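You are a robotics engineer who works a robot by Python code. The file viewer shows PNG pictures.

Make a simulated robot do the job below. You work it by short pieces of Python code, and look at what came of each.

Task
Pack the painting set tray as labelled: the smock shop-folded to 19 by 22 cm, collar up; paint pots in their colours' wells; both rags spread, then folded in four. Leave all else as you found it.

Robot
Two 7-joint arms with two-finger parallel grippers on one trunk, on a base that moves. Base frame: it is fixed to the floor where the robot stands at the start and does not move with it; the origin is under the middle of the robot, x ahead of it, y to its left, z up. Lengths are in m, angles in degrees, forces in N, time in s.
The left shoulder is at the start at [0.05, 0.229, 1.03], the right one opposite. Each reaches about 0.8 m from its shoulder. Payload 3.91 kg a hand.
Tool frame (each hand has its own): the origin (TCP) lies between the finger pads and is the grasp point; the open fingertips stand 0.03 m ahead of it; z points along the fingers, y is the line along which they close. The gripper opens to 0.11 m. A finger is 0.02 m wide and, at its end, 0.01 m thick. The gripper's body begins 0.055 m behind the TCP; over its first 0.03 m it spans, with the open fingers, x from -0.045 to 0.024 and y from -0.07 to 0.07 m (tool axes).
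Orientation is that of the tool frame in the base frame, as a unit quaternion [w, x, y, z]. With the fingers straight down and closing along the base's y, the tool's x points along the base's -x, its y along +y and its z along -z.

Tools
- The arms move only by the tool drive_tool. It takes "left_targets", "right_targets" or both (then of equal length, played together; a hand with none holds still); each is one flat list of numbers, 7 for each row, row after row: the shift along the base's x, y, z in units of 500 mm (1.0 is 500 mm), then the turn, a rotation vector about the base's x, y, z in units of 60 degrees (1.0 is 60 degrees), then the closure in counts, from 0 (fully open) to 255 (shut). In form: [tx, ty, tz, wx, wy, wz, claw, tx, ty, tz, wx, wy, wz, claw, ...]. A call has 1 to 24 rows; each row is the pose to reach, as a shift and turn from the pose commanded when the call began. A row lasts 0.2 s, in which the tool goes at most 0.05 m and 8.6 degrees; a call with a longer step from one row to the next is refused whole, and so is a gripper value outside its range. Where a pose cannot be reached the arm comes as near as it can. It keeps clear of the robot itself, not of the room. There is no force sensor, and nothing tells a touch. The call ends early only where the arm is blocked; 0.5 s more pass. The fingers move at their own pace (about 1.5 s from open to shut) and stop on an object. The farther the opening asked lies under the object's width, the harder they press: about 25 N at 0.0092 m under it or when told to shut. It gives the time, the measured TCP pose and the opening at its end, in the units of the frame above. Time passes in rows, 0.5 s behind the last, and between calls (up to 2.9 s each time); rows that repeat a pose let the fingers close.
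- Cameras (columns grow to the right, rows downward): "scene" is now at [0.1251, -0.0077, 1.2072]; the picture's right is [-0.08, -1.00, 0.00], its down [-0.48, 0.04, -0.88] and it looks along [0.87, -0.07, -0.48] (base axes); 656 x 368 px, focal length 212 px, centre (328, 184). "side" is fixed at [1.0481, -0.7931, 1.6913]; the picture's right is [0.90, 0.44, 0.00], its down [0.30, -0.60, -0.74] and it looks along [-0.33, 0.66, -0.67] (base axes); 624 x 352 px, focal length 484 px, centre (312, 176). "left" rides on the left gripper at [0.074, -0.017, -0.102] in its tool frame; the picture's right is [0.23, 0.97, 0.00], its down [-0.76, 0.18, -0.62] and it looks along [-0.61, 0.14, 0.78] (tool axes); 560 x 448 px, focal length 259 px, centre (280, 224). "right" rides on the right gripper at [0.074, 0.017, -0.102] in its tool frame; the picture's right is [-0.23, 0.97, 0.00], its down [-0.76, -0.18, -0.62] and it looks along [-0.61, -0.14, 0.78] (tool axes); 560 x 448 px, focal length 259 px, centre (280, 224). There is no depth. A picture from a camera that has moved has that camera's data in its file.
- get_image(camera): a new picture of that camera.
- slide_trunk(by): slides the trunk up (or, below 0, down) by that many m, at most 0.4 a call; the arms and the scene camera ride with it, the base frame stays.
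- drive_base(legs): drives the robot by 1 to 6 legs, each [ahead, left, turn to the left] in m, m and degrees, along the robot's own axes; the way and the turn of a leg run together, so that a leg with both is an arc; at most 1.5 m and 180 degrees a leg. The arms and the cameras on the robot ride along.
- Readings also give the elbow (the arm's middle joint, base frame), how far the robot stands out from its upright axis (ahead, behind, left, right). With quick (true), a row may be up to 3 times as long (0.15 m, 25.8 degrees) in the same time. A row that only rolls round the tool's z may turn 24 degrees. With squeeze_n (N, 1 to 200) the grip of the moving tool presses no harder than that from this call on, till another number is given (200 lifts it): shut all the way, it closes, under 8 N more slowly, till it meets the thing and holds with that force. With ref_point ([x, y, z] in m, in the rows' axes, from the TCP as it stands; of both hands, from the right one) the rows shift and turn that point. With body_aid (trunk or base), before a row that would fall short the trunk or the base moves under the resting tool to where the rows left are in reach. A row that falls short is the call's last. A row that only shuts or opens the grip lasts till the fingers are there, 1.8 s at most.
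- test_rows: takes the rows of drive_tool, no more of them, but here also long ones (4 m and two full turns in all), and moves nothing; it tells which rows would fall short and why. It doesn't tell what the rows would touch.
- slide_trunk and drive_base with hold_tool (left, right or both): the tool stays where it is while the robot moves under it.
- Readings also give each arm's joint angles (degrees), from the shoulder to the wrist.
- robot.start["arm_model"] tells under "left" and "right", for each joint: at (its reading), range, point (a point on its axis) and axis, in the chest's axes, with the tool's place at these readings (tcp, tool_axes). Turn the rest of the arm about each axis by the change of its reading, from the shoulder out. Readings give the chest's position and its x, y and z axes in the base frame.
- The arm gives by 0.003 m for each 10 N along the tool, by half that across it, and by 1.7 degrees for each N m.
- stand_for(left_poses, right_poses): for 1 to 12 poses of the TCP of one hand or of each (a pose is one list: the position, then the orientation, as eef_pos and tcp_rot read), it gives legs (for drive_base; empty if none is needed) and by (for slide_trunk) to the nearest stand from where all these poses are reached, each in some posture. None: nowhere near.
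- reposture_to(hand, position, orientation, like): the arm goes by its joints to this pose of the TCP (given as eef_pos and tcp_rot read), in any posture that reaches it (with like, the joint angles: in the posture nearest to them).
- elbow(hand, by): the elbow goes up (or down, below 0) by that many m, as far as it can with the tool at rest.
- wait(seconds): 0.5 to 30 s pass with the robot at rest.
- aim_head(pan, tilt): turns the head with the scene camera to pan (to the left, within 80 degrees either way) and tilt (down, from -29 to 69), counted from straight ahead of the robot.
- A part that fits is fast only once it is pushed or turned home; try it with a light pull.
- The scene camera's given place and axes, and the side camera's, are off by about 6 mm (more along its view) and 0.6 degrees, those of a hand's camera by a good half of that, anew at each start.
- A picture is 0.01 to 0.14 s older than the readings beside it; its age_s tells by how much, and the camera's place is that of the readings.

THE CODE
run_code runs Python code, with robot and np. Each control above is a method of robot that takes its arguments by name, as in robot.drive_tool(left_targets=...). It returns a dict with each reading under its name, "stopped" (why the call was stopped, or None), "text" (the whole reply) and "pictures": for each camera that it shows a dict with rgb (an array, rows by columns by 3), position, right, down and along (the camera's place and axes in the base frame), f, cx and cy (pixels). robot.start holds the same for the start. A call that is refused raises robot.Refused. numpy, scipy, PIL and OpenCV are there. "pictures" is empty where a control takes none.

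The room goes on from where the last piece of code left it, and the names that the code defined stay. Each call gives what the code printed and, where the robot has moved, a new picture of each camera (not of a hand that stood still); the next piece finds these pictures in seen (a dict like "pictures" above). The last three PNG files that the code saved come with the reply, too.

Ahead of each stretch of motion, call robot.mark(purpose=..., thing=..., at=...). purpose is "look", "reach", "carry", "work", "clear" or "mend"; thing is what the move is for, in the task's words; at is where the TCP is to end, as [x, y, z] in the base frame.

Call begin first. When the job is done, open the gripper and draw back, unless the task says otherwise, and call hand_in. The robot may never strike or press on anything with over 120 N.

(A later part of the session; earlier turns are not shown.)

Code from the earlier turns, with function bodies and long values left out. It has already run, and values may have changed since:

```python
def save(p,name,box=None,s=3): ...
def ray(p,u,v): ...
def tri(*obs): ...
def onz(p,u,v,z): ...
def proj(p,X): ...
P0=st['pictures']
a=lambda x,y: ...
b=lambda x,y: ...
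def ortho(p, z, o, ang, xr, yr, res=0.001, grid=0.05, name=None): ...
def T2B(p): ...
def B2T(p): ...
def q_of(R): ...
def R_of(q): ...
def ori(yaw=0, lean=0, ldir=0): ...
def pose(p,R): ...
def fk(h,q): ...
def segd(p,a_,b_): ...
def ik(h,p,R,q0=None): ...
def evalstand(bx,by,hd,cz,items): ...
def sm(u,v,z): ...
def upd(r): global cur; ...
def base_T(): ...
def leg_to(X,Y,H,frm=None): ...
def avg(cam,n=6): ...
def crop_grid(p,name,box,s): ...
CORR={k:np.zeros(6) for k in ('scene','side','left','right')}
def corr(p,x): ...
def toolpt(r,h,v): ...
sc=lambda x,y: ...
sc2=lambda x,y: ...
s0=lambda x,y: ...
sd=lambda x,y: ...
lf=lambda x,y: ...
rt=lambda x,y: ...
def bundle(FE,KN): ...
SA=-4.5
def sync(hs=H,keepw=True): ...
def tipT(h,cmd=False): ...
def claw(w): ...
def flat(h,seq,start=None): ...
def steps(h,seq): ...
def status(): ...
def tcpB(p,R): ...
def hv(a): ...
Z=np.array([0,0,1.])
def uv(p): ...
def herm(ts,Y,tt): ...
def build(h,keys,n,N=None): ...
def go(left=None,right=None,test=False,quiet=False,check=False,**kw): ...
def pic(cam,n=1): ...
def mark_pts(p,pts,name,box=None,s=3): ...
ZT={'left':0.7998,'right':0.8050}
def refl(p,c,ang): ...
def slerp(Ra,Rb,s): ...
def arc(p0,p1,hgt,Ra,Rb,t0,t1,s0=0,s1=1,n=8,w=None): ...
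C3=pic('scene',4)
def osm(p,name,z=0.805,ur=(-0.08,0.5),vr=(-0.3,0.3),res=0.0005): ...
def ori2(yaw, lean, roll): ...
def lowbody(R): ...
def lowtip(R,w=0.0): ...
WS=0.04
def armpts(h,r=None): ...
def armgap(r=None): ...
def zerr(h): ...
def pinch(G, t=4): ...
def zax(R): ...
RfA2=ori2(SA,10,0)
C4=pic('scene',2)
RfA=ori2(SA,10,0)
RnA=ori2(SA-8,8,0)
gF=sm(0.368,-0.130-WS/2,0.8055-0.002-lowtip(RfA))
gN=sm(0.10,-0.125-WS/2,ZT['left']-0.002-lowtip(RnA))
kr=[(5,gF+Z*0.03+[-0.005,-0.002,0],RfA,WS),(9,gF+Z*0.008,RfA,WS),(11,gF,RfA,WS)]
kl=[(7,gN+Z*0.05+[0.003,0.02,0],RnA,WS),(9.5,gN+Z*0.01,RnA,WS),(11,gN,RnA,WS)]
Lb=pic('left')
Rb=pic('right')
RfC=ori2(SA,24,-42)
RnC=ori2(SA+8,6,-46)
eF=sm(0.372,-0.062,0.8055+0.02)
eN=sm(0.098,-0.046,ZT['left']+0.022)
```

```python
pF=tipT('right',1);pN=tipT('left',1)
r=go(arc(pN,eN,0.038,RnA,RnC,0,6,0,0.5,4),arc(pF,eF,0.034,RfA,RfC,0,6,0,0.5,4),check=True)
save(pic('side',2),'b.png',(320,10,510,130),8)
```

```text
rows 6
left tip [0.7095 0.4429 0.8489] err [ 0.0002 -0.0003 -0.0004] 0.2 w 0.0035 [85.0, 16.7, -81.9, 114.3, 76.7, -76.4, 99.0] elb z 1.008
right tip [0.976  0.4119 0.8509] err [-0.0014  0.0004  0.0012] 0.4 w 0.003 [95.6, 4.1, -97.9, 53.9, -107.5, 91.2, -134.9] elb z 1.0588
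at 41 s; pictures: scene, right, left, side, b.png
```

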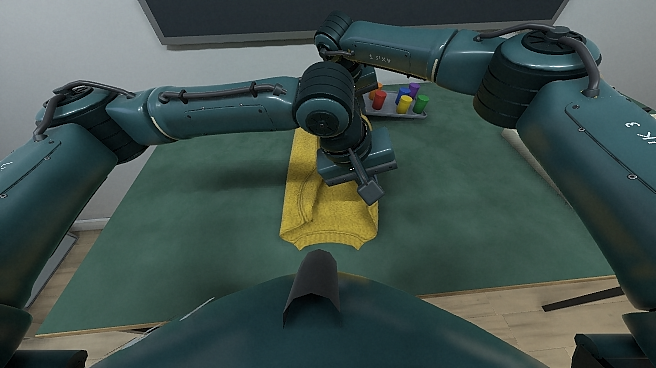

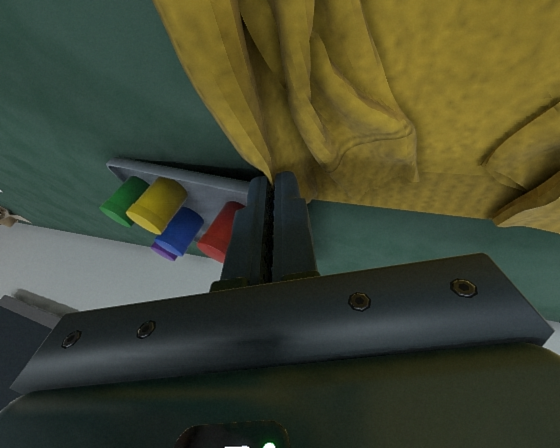

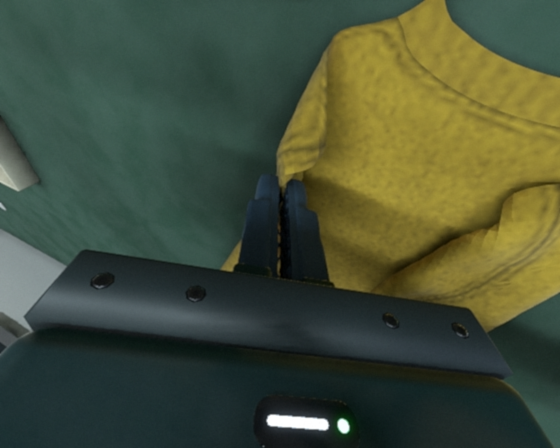

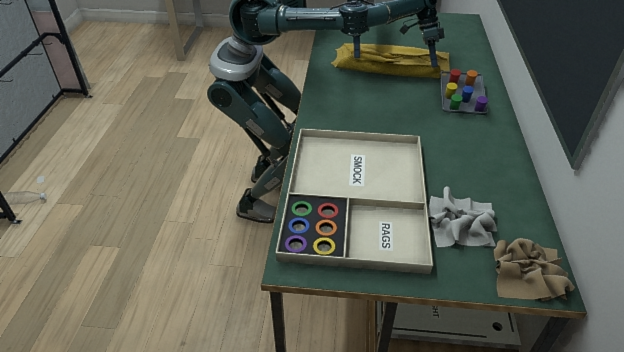

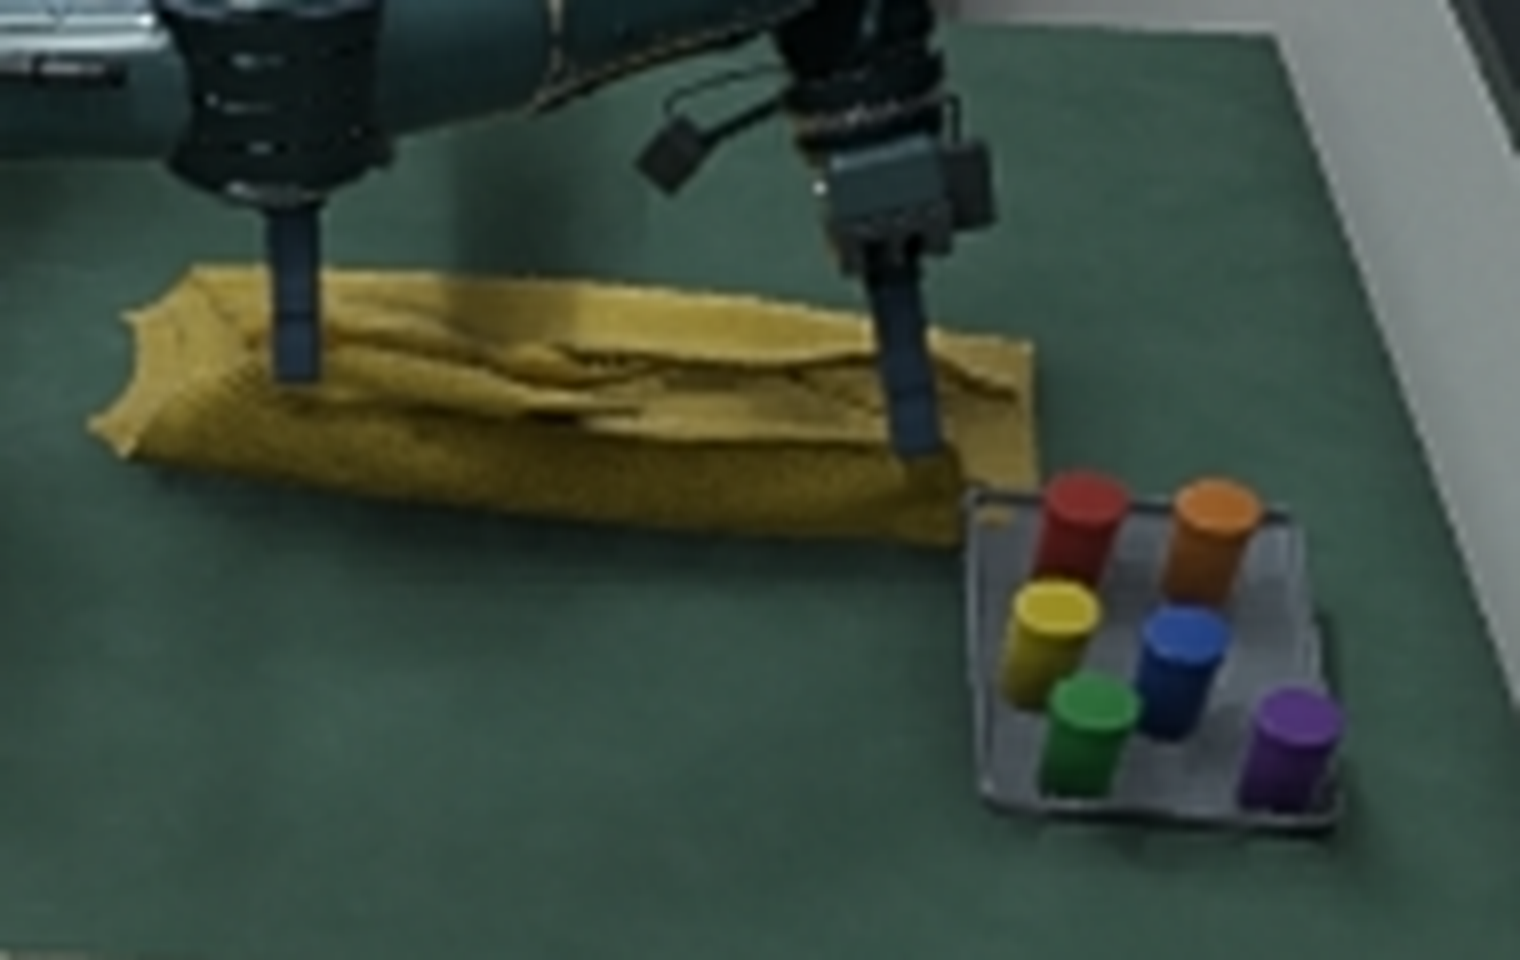

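```python
S5=pic('side',8);C5=pic('scene',6);R5=pic('right',4)
save(S5,'a.png',(420,45,500,125),14);save(C5,'b.png',(340,65,450,135),12);save(R5,'c.png',(90,110,400,290),5)
```

```text
at 41 s; pictures: a.png, b.png, c.png
```

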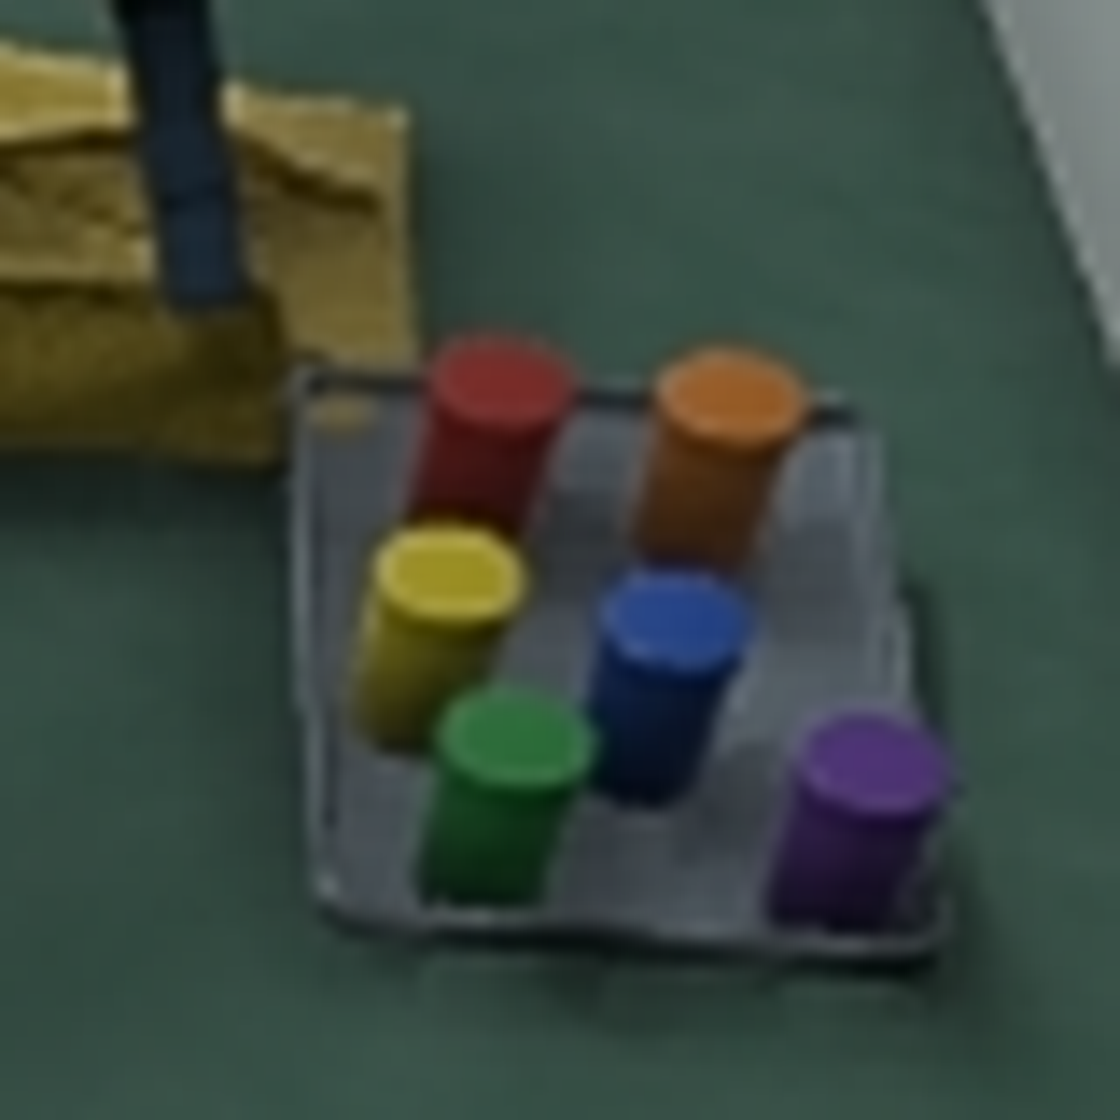

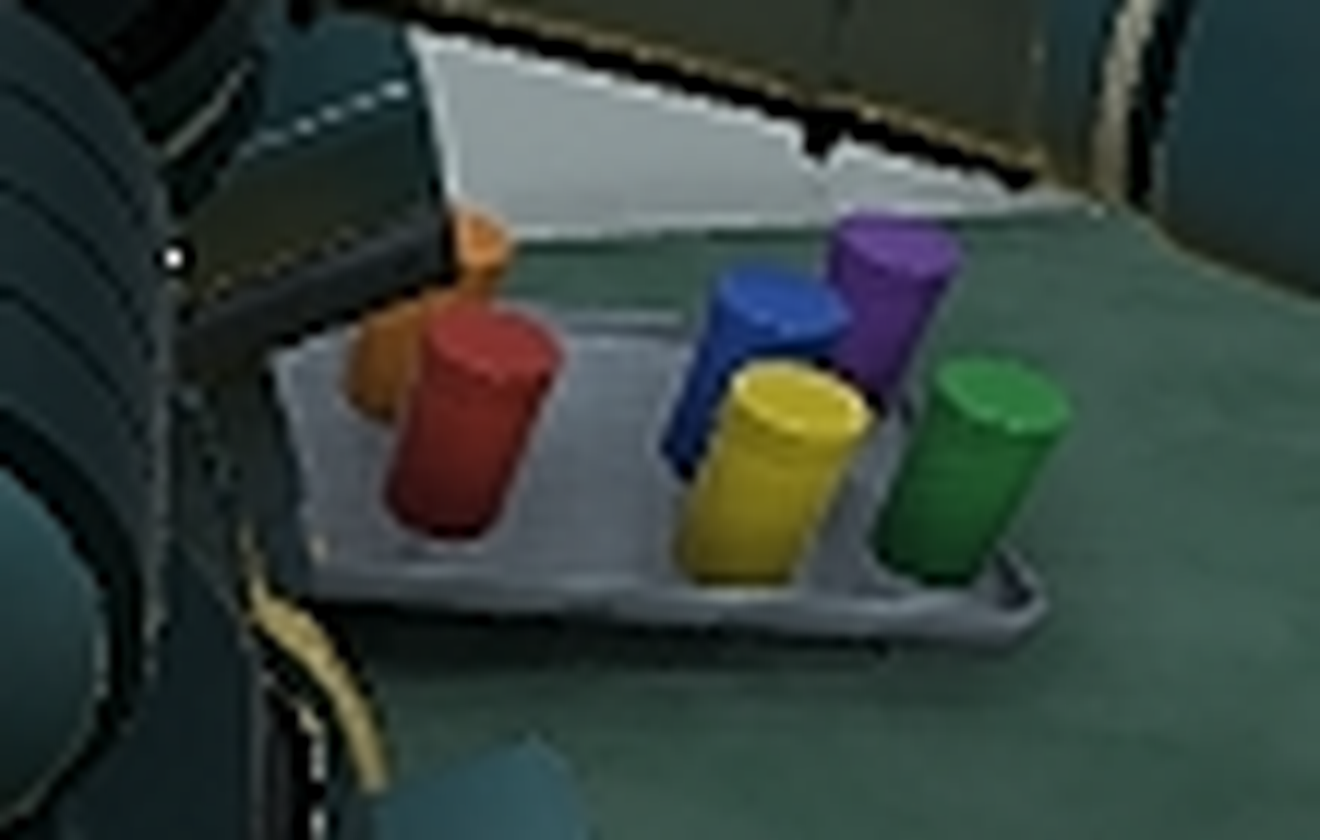

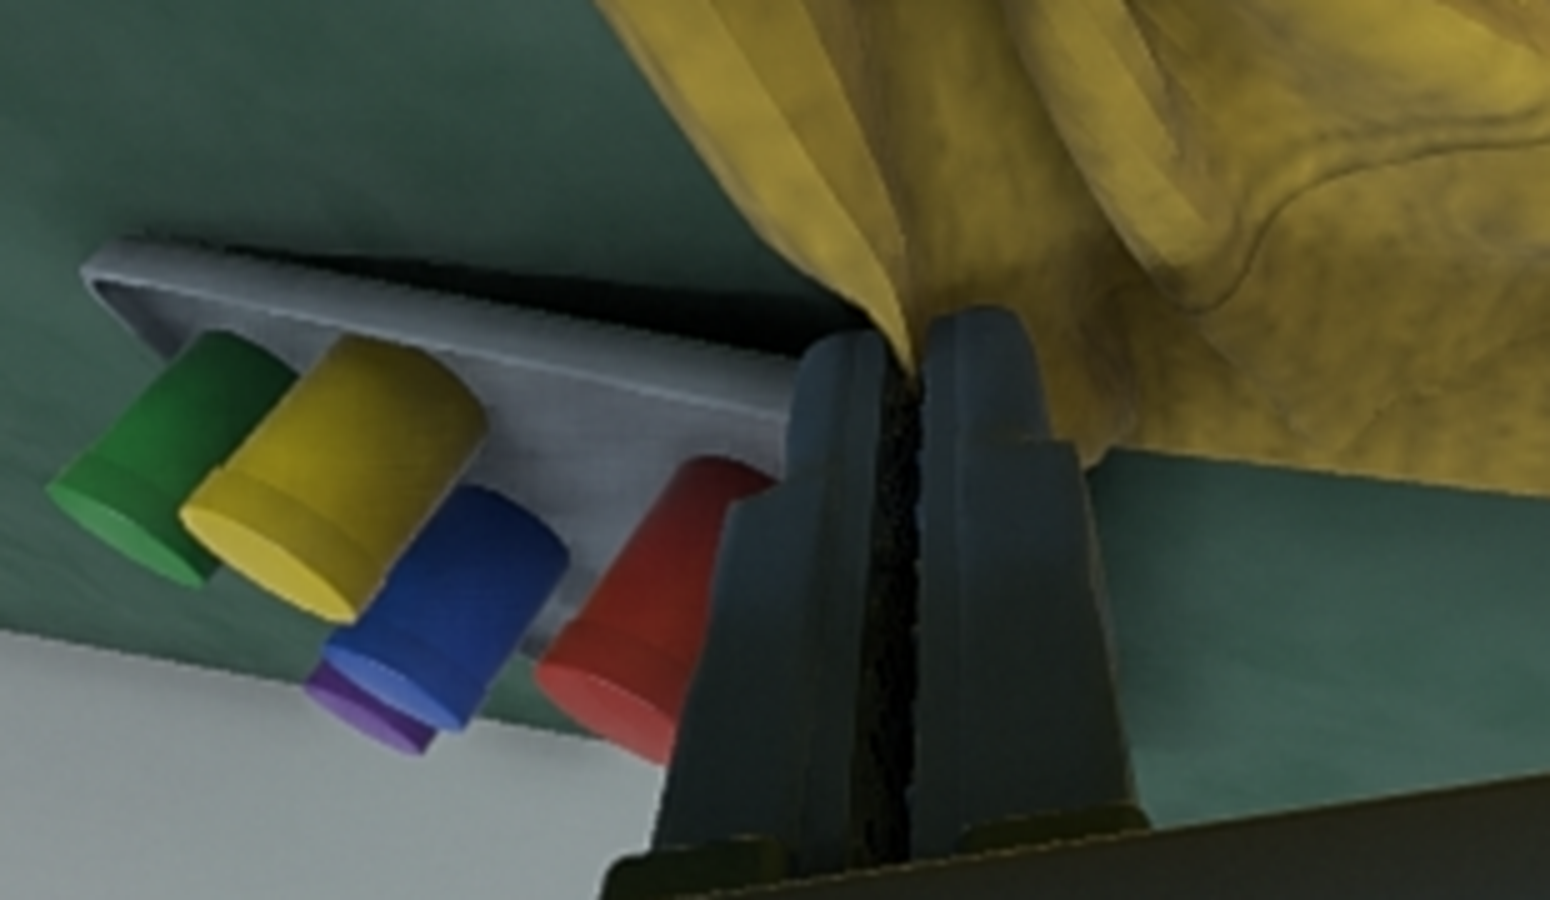

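```python
Sc=corr(P0['side'],CORR['side'])
o=lambda x,y:(Sc,400+x/12,30+y/12); n_=lambda x,y:(Sc,420+x/14,45+y/14)
for nm,a0,a1 in [('nl',(522,632),(300,372)),('nr',(598,1040),(318,905)),('fr',(1142,1065),(948,940)),('fl',(1020,660),(880,412))]:
    p0=B2T(onz(*o(*a0),0.812));p1=B2T(onz(*n_(*a1),0.812));print(nm,p0,uv(p0),'now',p1,uv(p1))
c3=lambda x,y:(C3,220+x/6,70+y/6); c5=lambda x,y:(C5,340+x/12,65+y/12)
POT0={};POT1={}
for nm,a0,b0,a1,b1 in [('red',(708,607),(996,160),(500,380),(495,343)),('orange',(906,618),(967,107),(732,392),None),('yellow',(680,745),None,(450,572),(798,400)),('blue',(876,780),(1135,118),(675,618),(782,297)),('green',(755,873),None,(515,740),(1002,393)),('purple',(1060,888),None,(872,763),(896,243))]:
    if b0: X,e=tri(o(*a0),c3(*b0));print(nm,'was',B2T(X),uv(B2T(X)),e)
    else: X=onz(*o(*a0),0.852);print(nm,'was~',B2T(X),uv(B2T(X)))
    POT0[nm]=B2T(X)
    if b1: X,e=tri(n_(*a1),c5(*b1));print(nm,'now',B2T(X),uv(B2T(X)),e);POT1[nm]=B2T(X)
print(uv(tipT('right')),uv(tipT('left')))
```

```text
nl [1.0091 0.3698 0.812 ] [ 0.405  -0.1353] now [1.0089 0.4444 0.812 ] [ 0.3989 -0.0609]
nr [1.0096 0.1681 0.812 ] [ 0.4213 -0.3363] now [0.9911 0.2048 0.812 ] [ 0.3999 -0.3011]
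fr [1.149  0.1716 0.812 ] [ 0.56   -0.3218] now [1.1317 0.2058 0.812 ] [ 0.5401 -0.2892]
fl [1.1488 0.3695 0.812 ] [ 0.5442 -0.1246] now [1.1523 0.4399 0.812 ] [ 0.5422 -0.0541]
red was [1.0496 0.329  0.8473] [ 0.4485 -0.1727] [0.0, 0.0]
red now [1.0372 0.3497 0.8658] [ 0.4345 -0.1531] [0.0005, 0.0005]
orange was [1.1037 0.3301 0.8469] [ 0.5024 -0.1674] [0.0003, 0.0003]
yellow was~ [1.032  0.2493 0.852 ] [ 0.4372 -0.2535]
yellow now [1.0201 0.2789 0.856 ] [ 0.423 -0.225] [0.0001, 0.0001]
blue was [1.0843 0.2472 0.8462] [ 0.4895 -0.2516] [0.0002, 0.0002]
blue now [1.0699 0.2665 0.855 ] [ 0.4737 -0.2335] [0.0002, 0.0002]
green was~ [1.0442 0.1896 0.852 ] [ 0.4541 -0.3122]
green now [1.0304 0.2225 0.848 ] [ 0.4378 -0.2804] [0.0005, 0.0005]
purple was~ [1.1216 0.1908 0.852 ] [ 0.5311 -0.3048]
purple now [1.109  0.2215 0.8476] [ 0.5161 -0.2753] [0.0, 0.0]
[ 0.3686 -0.0959] [ 0.1006 -0.0859]
at 41 s; pictures: none, as the robot has not moved
```

```python
p1=sm(0.366,-0.102,0.8055+0.014);R1_=ori2(SA,17,-10)
robot.mark(purpose='mend',thing='pot dish caught on the smock',at=tcpB(sm(0.45,-0.10,0.808),ori2(SA,36,0)))
kr=[(5,p1,R1_,None),(7,p1+Z*0.002,None,0.02),(10,sm(0.372,-0.102,0.865),ori2(SA+2,25,-3),0.022),(13,sm(0.415,-0.10,0.862),ori2(SA+2,35,0),0.022)]
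kl=arc(pN,eN,0.038,RnA,RnC,0,7,0.5,1,4)
r=go(kl,kr,check=True);print('gap',armgap())
S5=pic('side',4);R5=pic('right',3)
save(S5,'a.png',(330,25,510,130),8);save(R5,'c.png',(130,70,430,290),4)
```

```text
rows 13
left tip [0.7103 0.4833 0.8215] err [ 0.0002  0.0005 -0.0003] 0.2 w 0.0035 [67.0, 38.3, -78.9, 128.7, 61.0, -53.3, 101.5] elb z 0.935
right tip [1.0208 0.4036 0.8627] err [-0.001  -0.0005  0.0007] 0.4 w 0.0217 [92.4, 20.5, -91.8, 70.6, -115.0, 67.3, -126.2] elb z 1.043
gap 0.28067917340610604
at 44 s; pictures: scene, right, left, side, a.png, c.png
```

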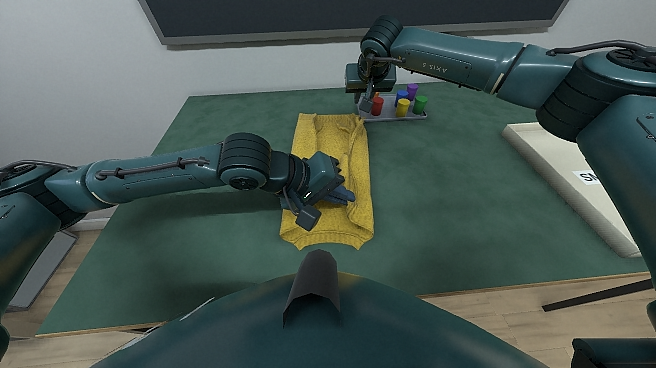

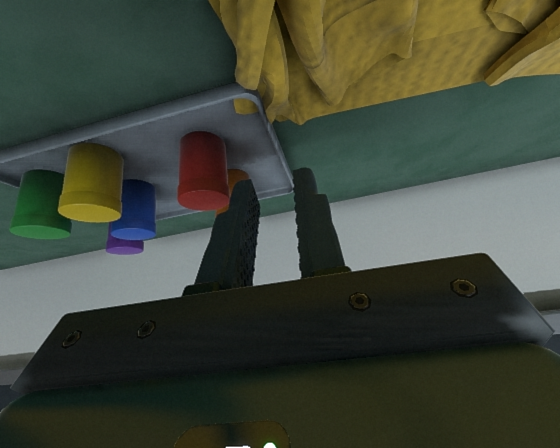

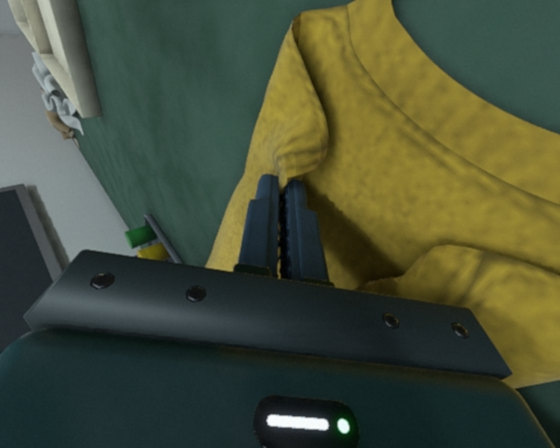

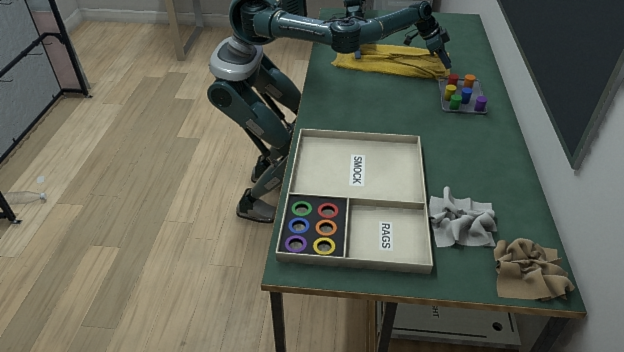

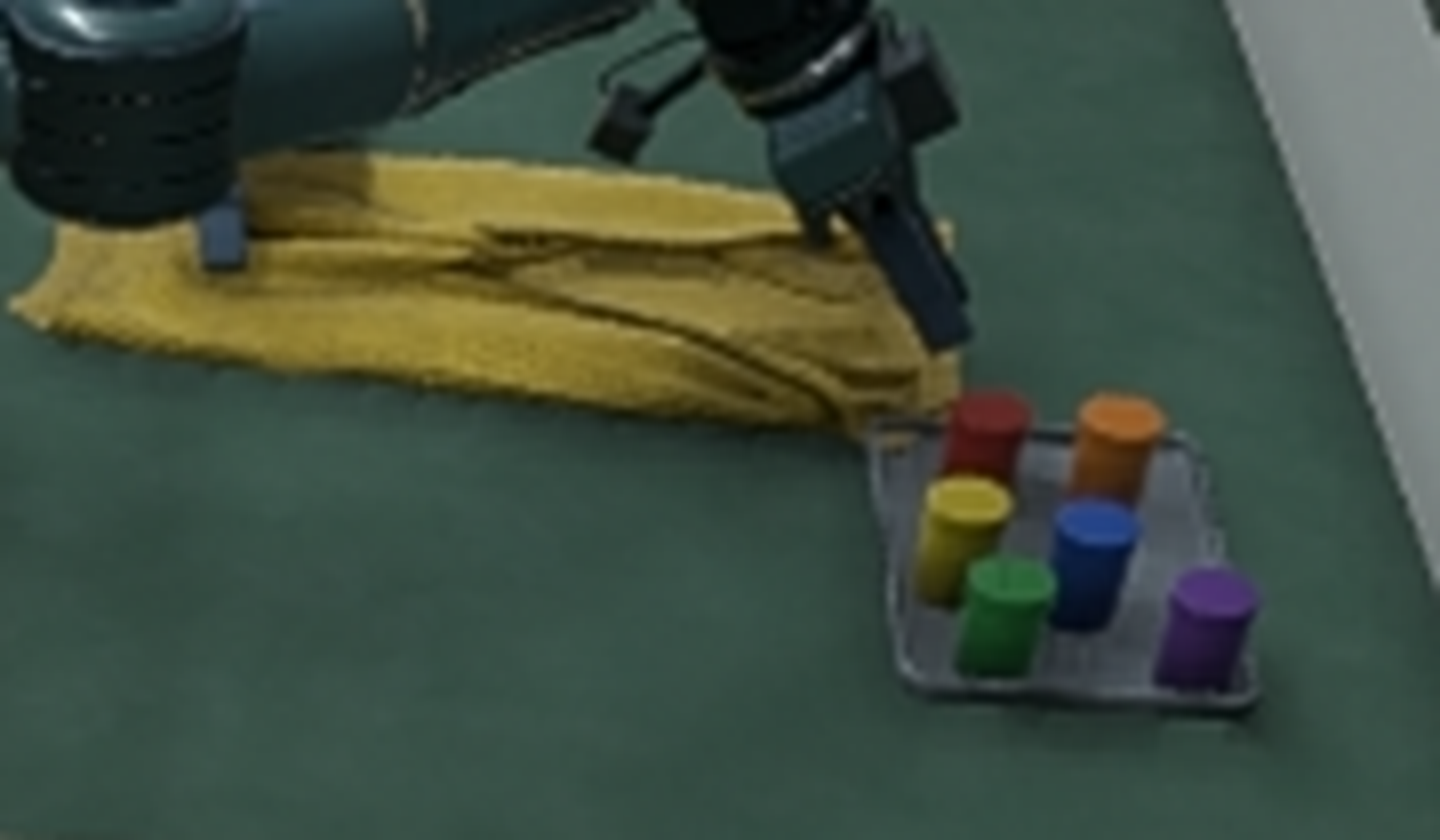

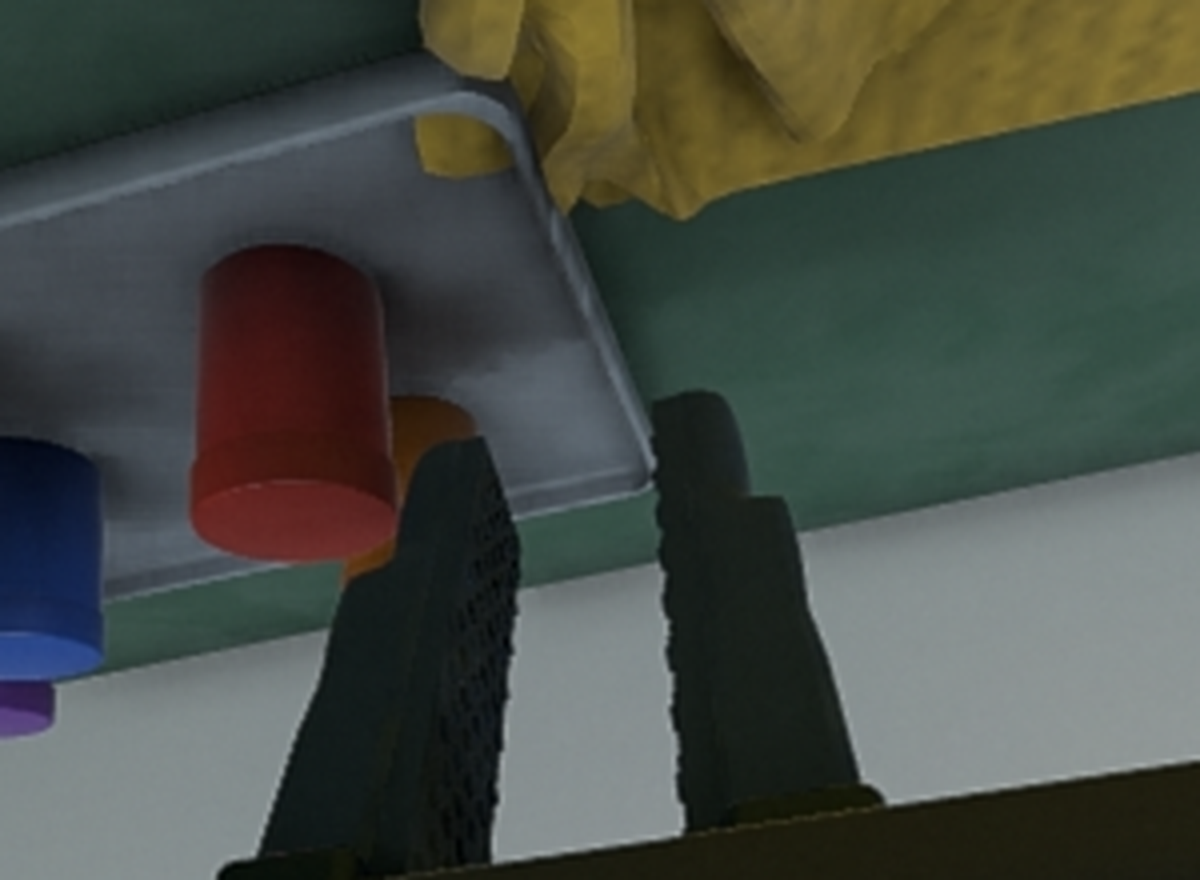

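```python
rr=lambda x,y:(R5,130+x/4,70+y/4)
W=[B2T(onz(*rr(*p),0.816)) for p in [(540,175),(600,348),(645,462)]]
for w in W: print(w,uv(w))
print('red',uv(B2T(onz(*rr(295,520),0.852))),'base',uv(B2T(onz(*rr(292,285),0.807))))
print('near wall',[B2T(onz(*rr(*p),0.816)) for p in [(420,100),(20,212)]])
s_=lambda x,y:(S5,330+x/8,25+y/8)
for p in [(868,425),(900,678),(1258,695),(1195,440)]: print(B2T(onz(*s_(*p),0.812)))
```

```text
[1.0153 0.4048 0.816 ] [ 0.4084 -0.0998]
[1.0647 0.4021 0.816 ] [ 0.4579 -0.0986]
[1.1187 0.4005 0.816 ] [ 0.5118 -0.0961]
red [ 0.432  -0.1505] base [ 0.4322 -0.149 ]
near wall [array([0.9959, 0.3941, 0.816 ]), array([0.9943, 0.3343, 0.816 ])]
[0.9946 0.3982 0.812 ]
[0.9903 0.2041 0.812 ]
[1.1305 0.2071 0.812 ]
[1.1345 0.4006 0.812 ]
at 44 s; pictures: none, as the robot has not moved
```

```python
RD=ori2(-2,37,0)
gD=np.array([1.047,0.403,0.8082-lowtip(RD)])
r=go(None,[(3,gD+[-0.008,0,0.018],RD,0.018),(6,gD,RD,0.018)],check=True)
if zerr('right')<0.004:
    r=go(None,[(1,None,None,0.0),(2,None,None,0.0)])
R5=pic('right',2);save(R5,'c.png',(130,70,430,290),4)
```

```text
rows 6
left tip [0.7102 0.4835 0.8215] err [ 0.0001  0.0007 -0.0003] 0.2 w 0.0035 [67.0, 38.3, -78.9, 128.7, 61.0, -53.3, 101.5] elb z 0.935
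right tip [1.0459 0.4035 0.8152] err [-0.0012  0.0007  0.0015] 0.6 w 0.0177 [87.5, 17.3, -93.7, 63.2, -119.0, 59.7, -127.1] elb z 1.0169
rows 2
left tip [0.7102 0.4835 0.8214] err [ 0.0001  0.0007 -0.0004] 0.2 w 0.0035 [67.0, 38.3, -78.9, 128.7, 61.0, -53.3, 101.5] elb z 0.935
right tip [1.0457 0.4025 0.8149] err [-0.0014 -0.0004  0.0012] 0.4 w 0.0025 [87.5, 17.5, -93.7, 63.4, -119.0, 59.4, -127.3] elb z 1.017
at 47 s; pictures: scene, right, side, c.png
```

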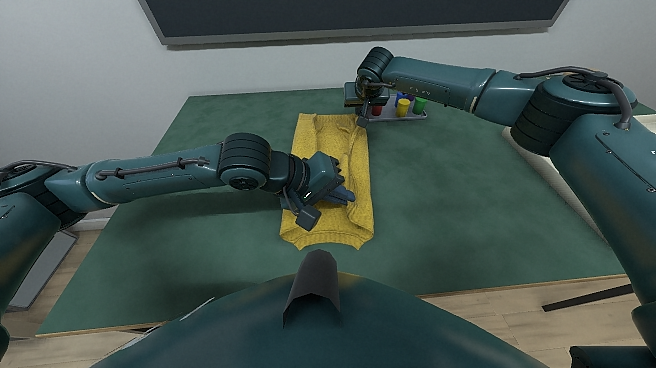

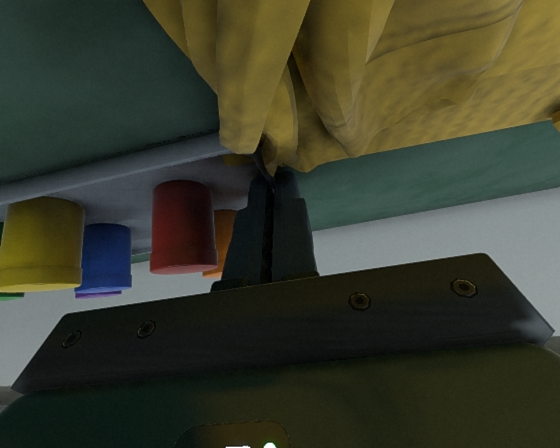

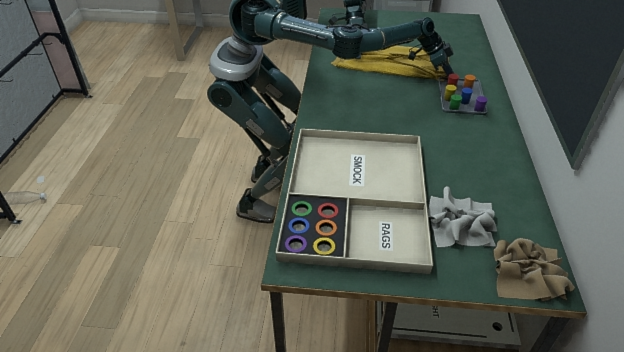

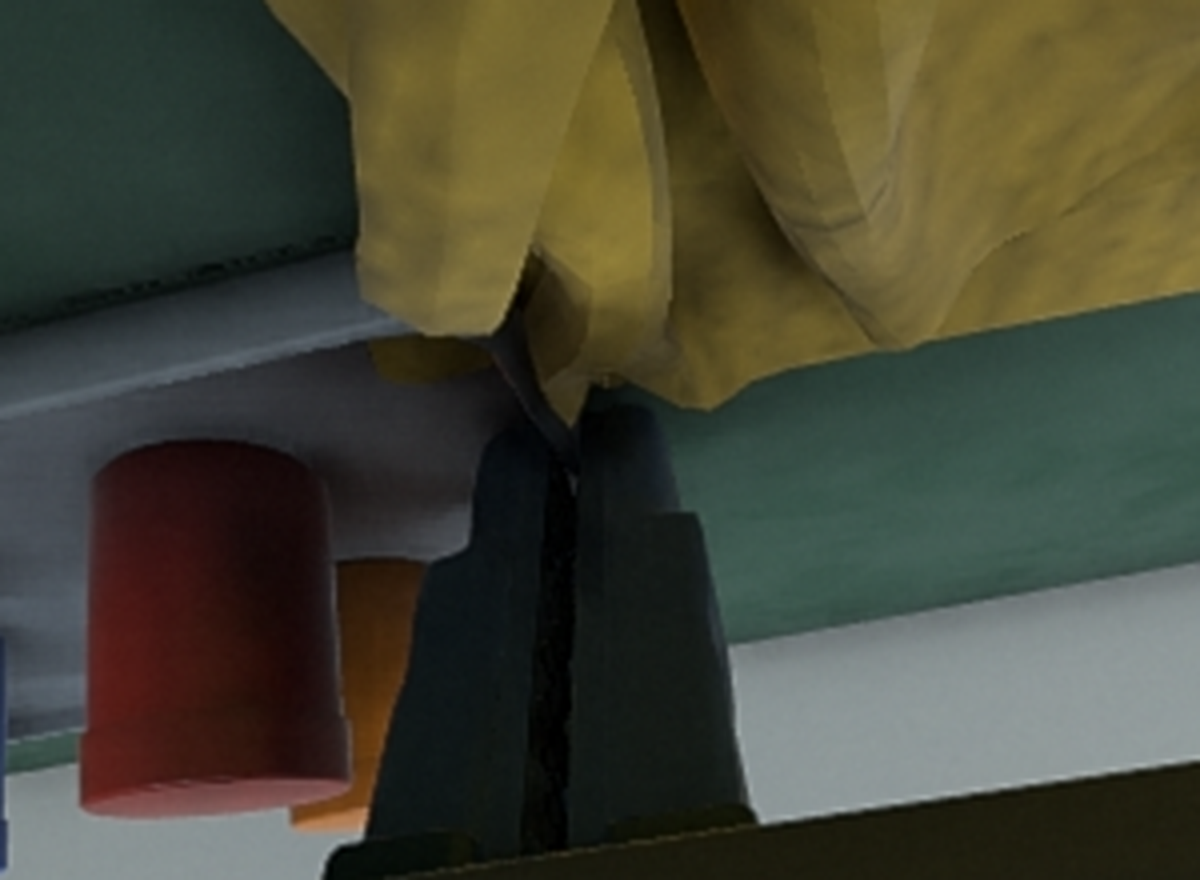

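```python
gD1=gD+[0.016,-0.029,0.001];RD1=ori2(-1,37,0)
r=go(None,[(7,gD1,RD1,None)],check=True)
R5=pic('right',2);save(R5,'c.png',(130,70,430,290),4);save(pic('side',2),'a.png',(330,25,510,130),8)
```

```text
rows 7
left tip [0.7106 0.4834 0.8215] err [ 0.0005  0.0006 -0.0004] 0.3 w 0.0035 [67.0, 38.3, -78.9, 128.7, 61.0, -53.3, 101.5] elb z 0.935
right tip [1.0617 0.3742 0.8153] err [-0.0013  0.0002  0.0006] 0.7 w 0.0025 [87.0, 18.5, -92.7, 58.3, -115.8, 56.8, -134.5] elb z 1.0149
at 49 s; pictures: scene, right, side, c.png, a.png
```

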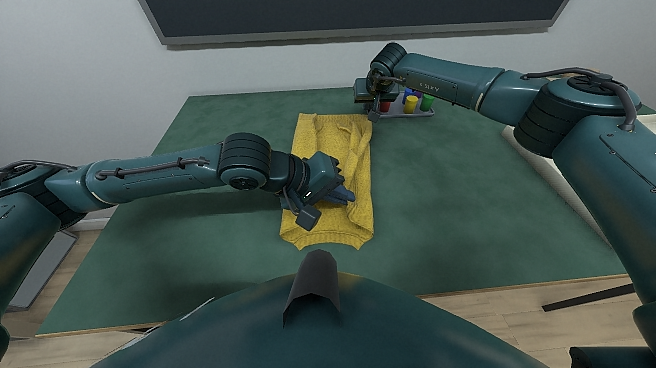

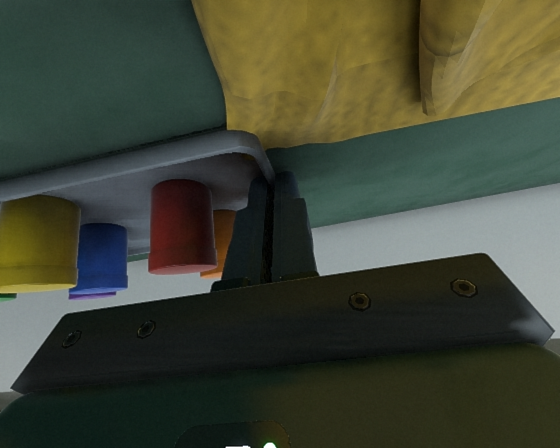

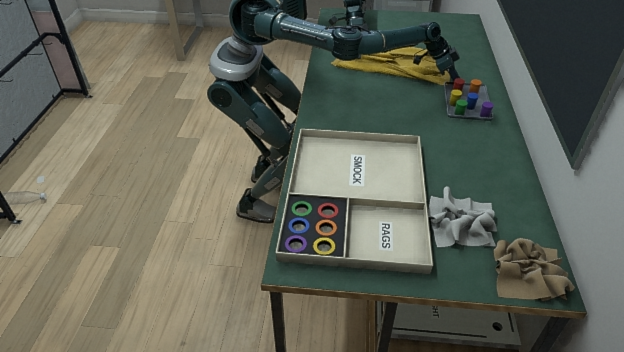

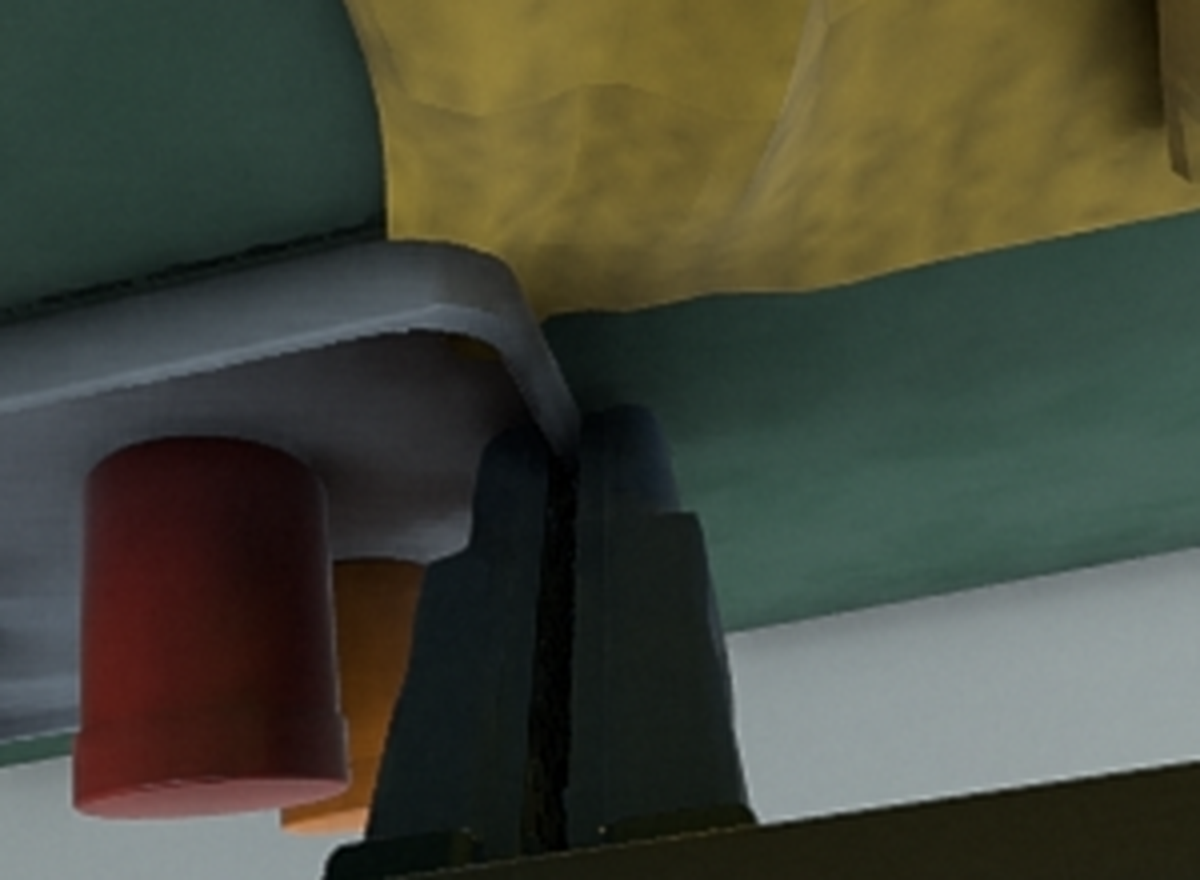

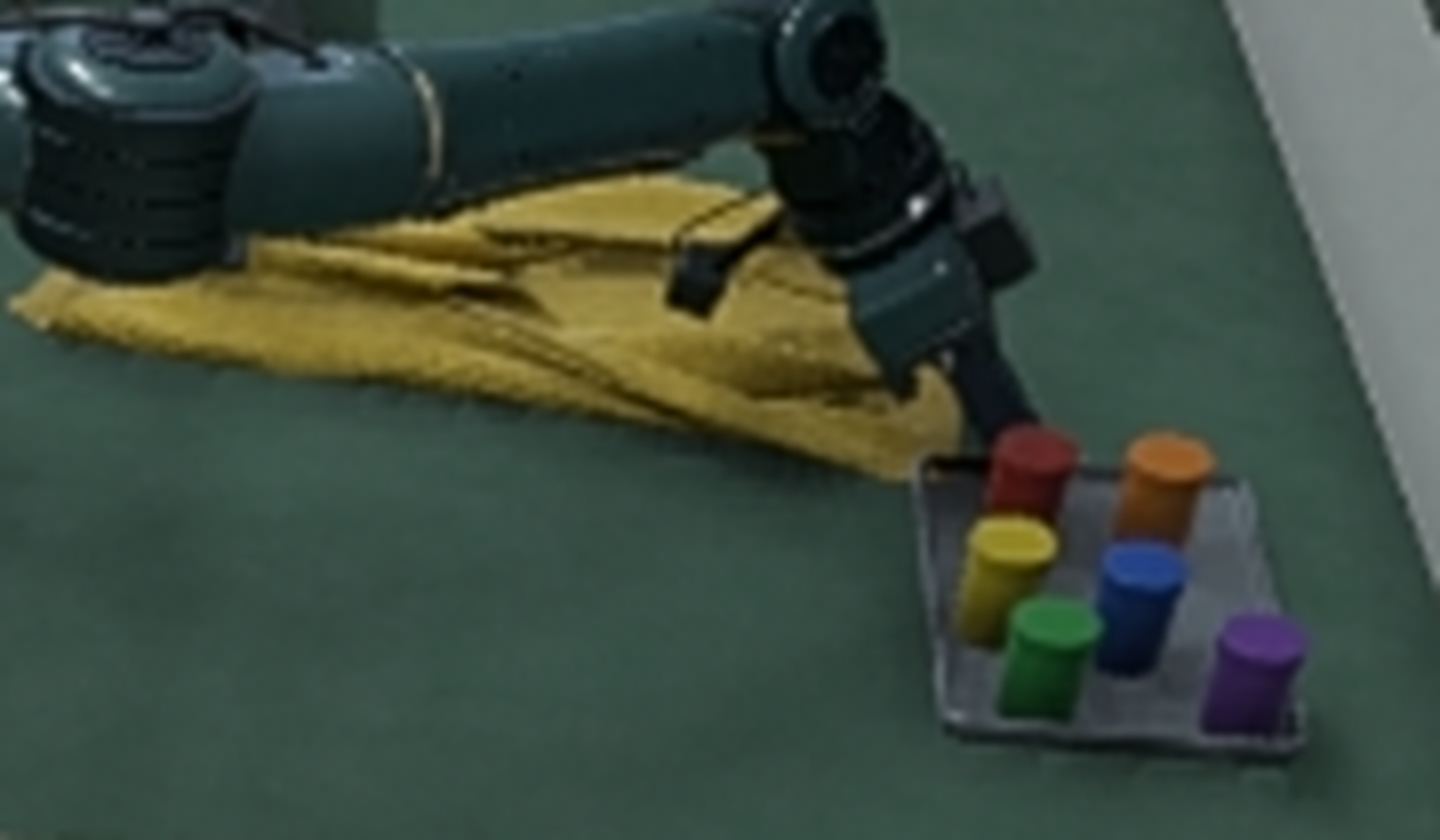

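```python
gD2=gD1+[0.02,-0.004,0]
r=go(None,[(5,gD2,None,None)],check=True)
R5=pic('right',2);save(R5,'c.png',(130,70,430,290),4);save(pic('side',2),'a.png',(330,25,510,130),8)
```

```text
rows 5
left tip [0.7112 0.4833 0.8215] err [ 0.001   0.0006 -0.0004] 0.4 w 0.0035 [67.0, 38.3, -78.9, 128.6, 60.8, -53.3, 101.6] elb z 0.935
right tip [1.0804 0.3704 0.8148] err [-0.0025  0.0004  0.0002] 0.8 w 0.0025 [86.5, 14.6, -91.6, 49.2, -112.9, 55.3, -140.7] elb z 1.012
at 50 s; pictures: scene, right, side, c.png, a.png
```

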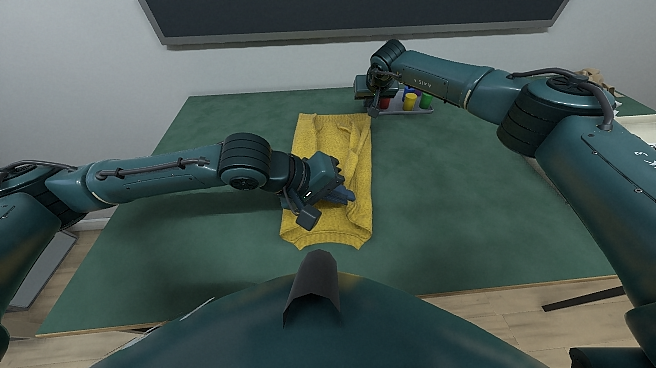

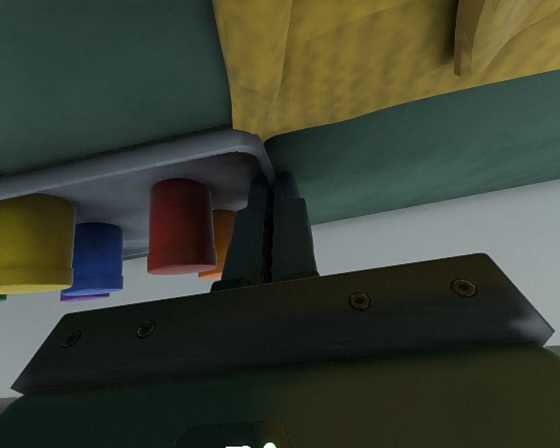

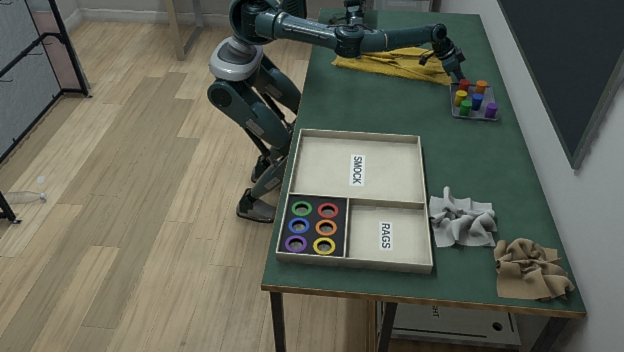

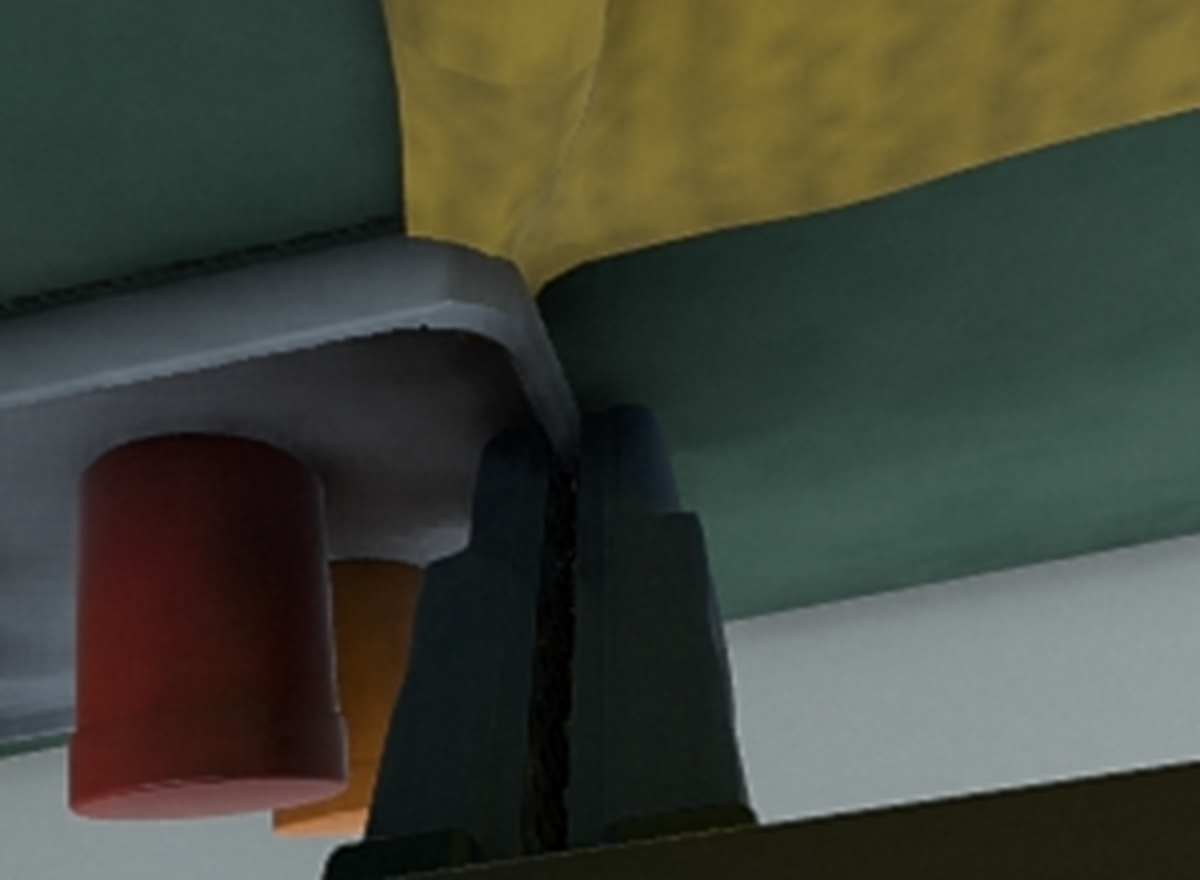

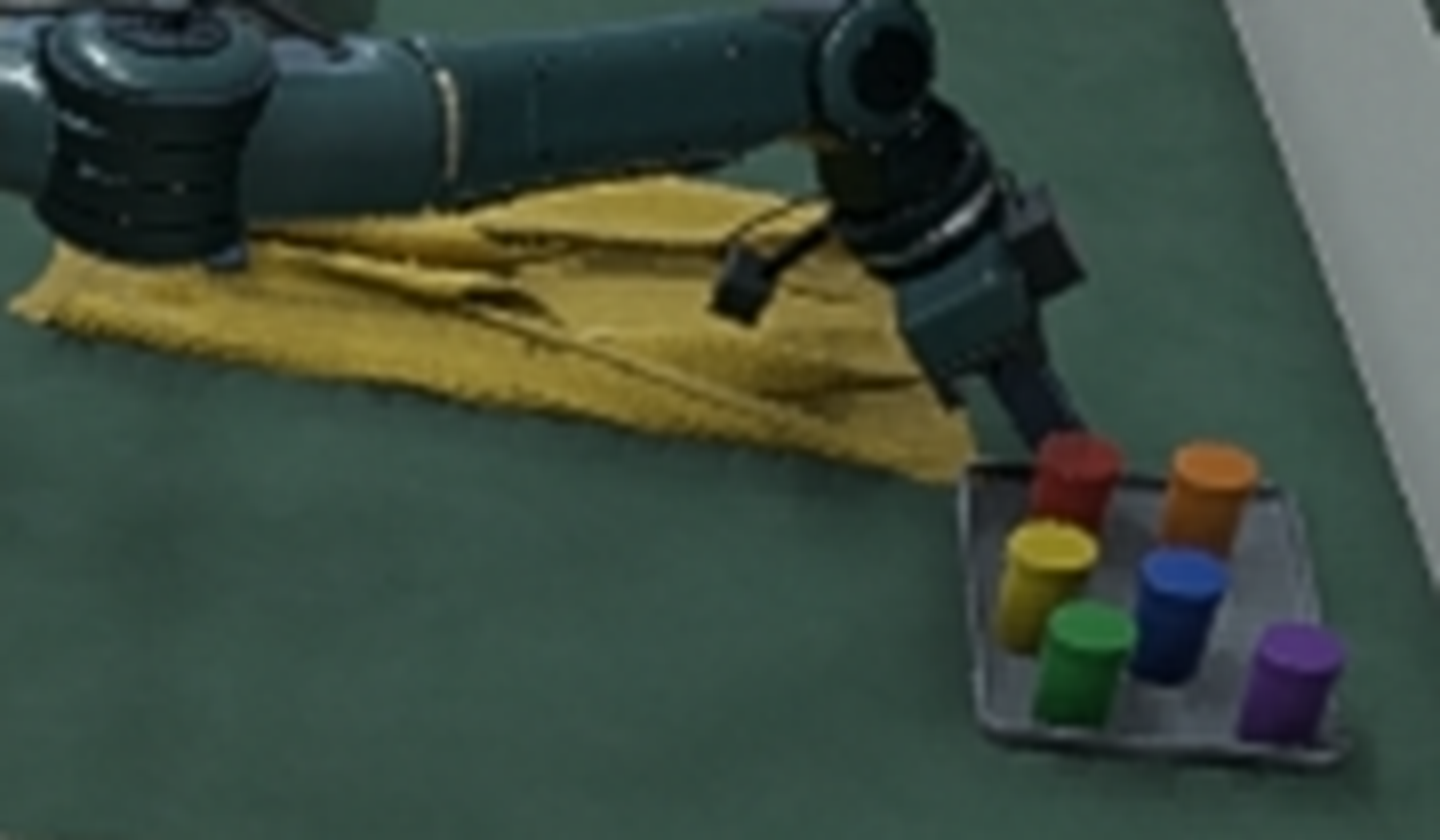

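```python
gD3=gD2+[0.018,-0.002,0]
r=go(None,[(5,gD3,None,None)],check=True)
R5=pic('right',2);save(R5,'c.png',(130,70,430,290),4);save(pic('side',2),'a.png',(330,25,510,130),8)
```

```text
rows 5
left tip [0.7124 0.4832 0.8214] err [ 0.0021  0.0005 -0.0005] 0.5 w 0.0035 [67.0, 38.3, -78.9, 128.5, 60.6, -53.3, 101.7] elb z 0.935
right tip [1.0974 0.3694 0.8145] err [-0.0034  0.0014  0.    ] 1.0 w 0.0025 [86.1, 9.7, -90.2, 38.6, -110.0, 54.1, -147.4] elb z 1.0101
at 52 s; pictures: scene, right, side, c.png, a.png
```

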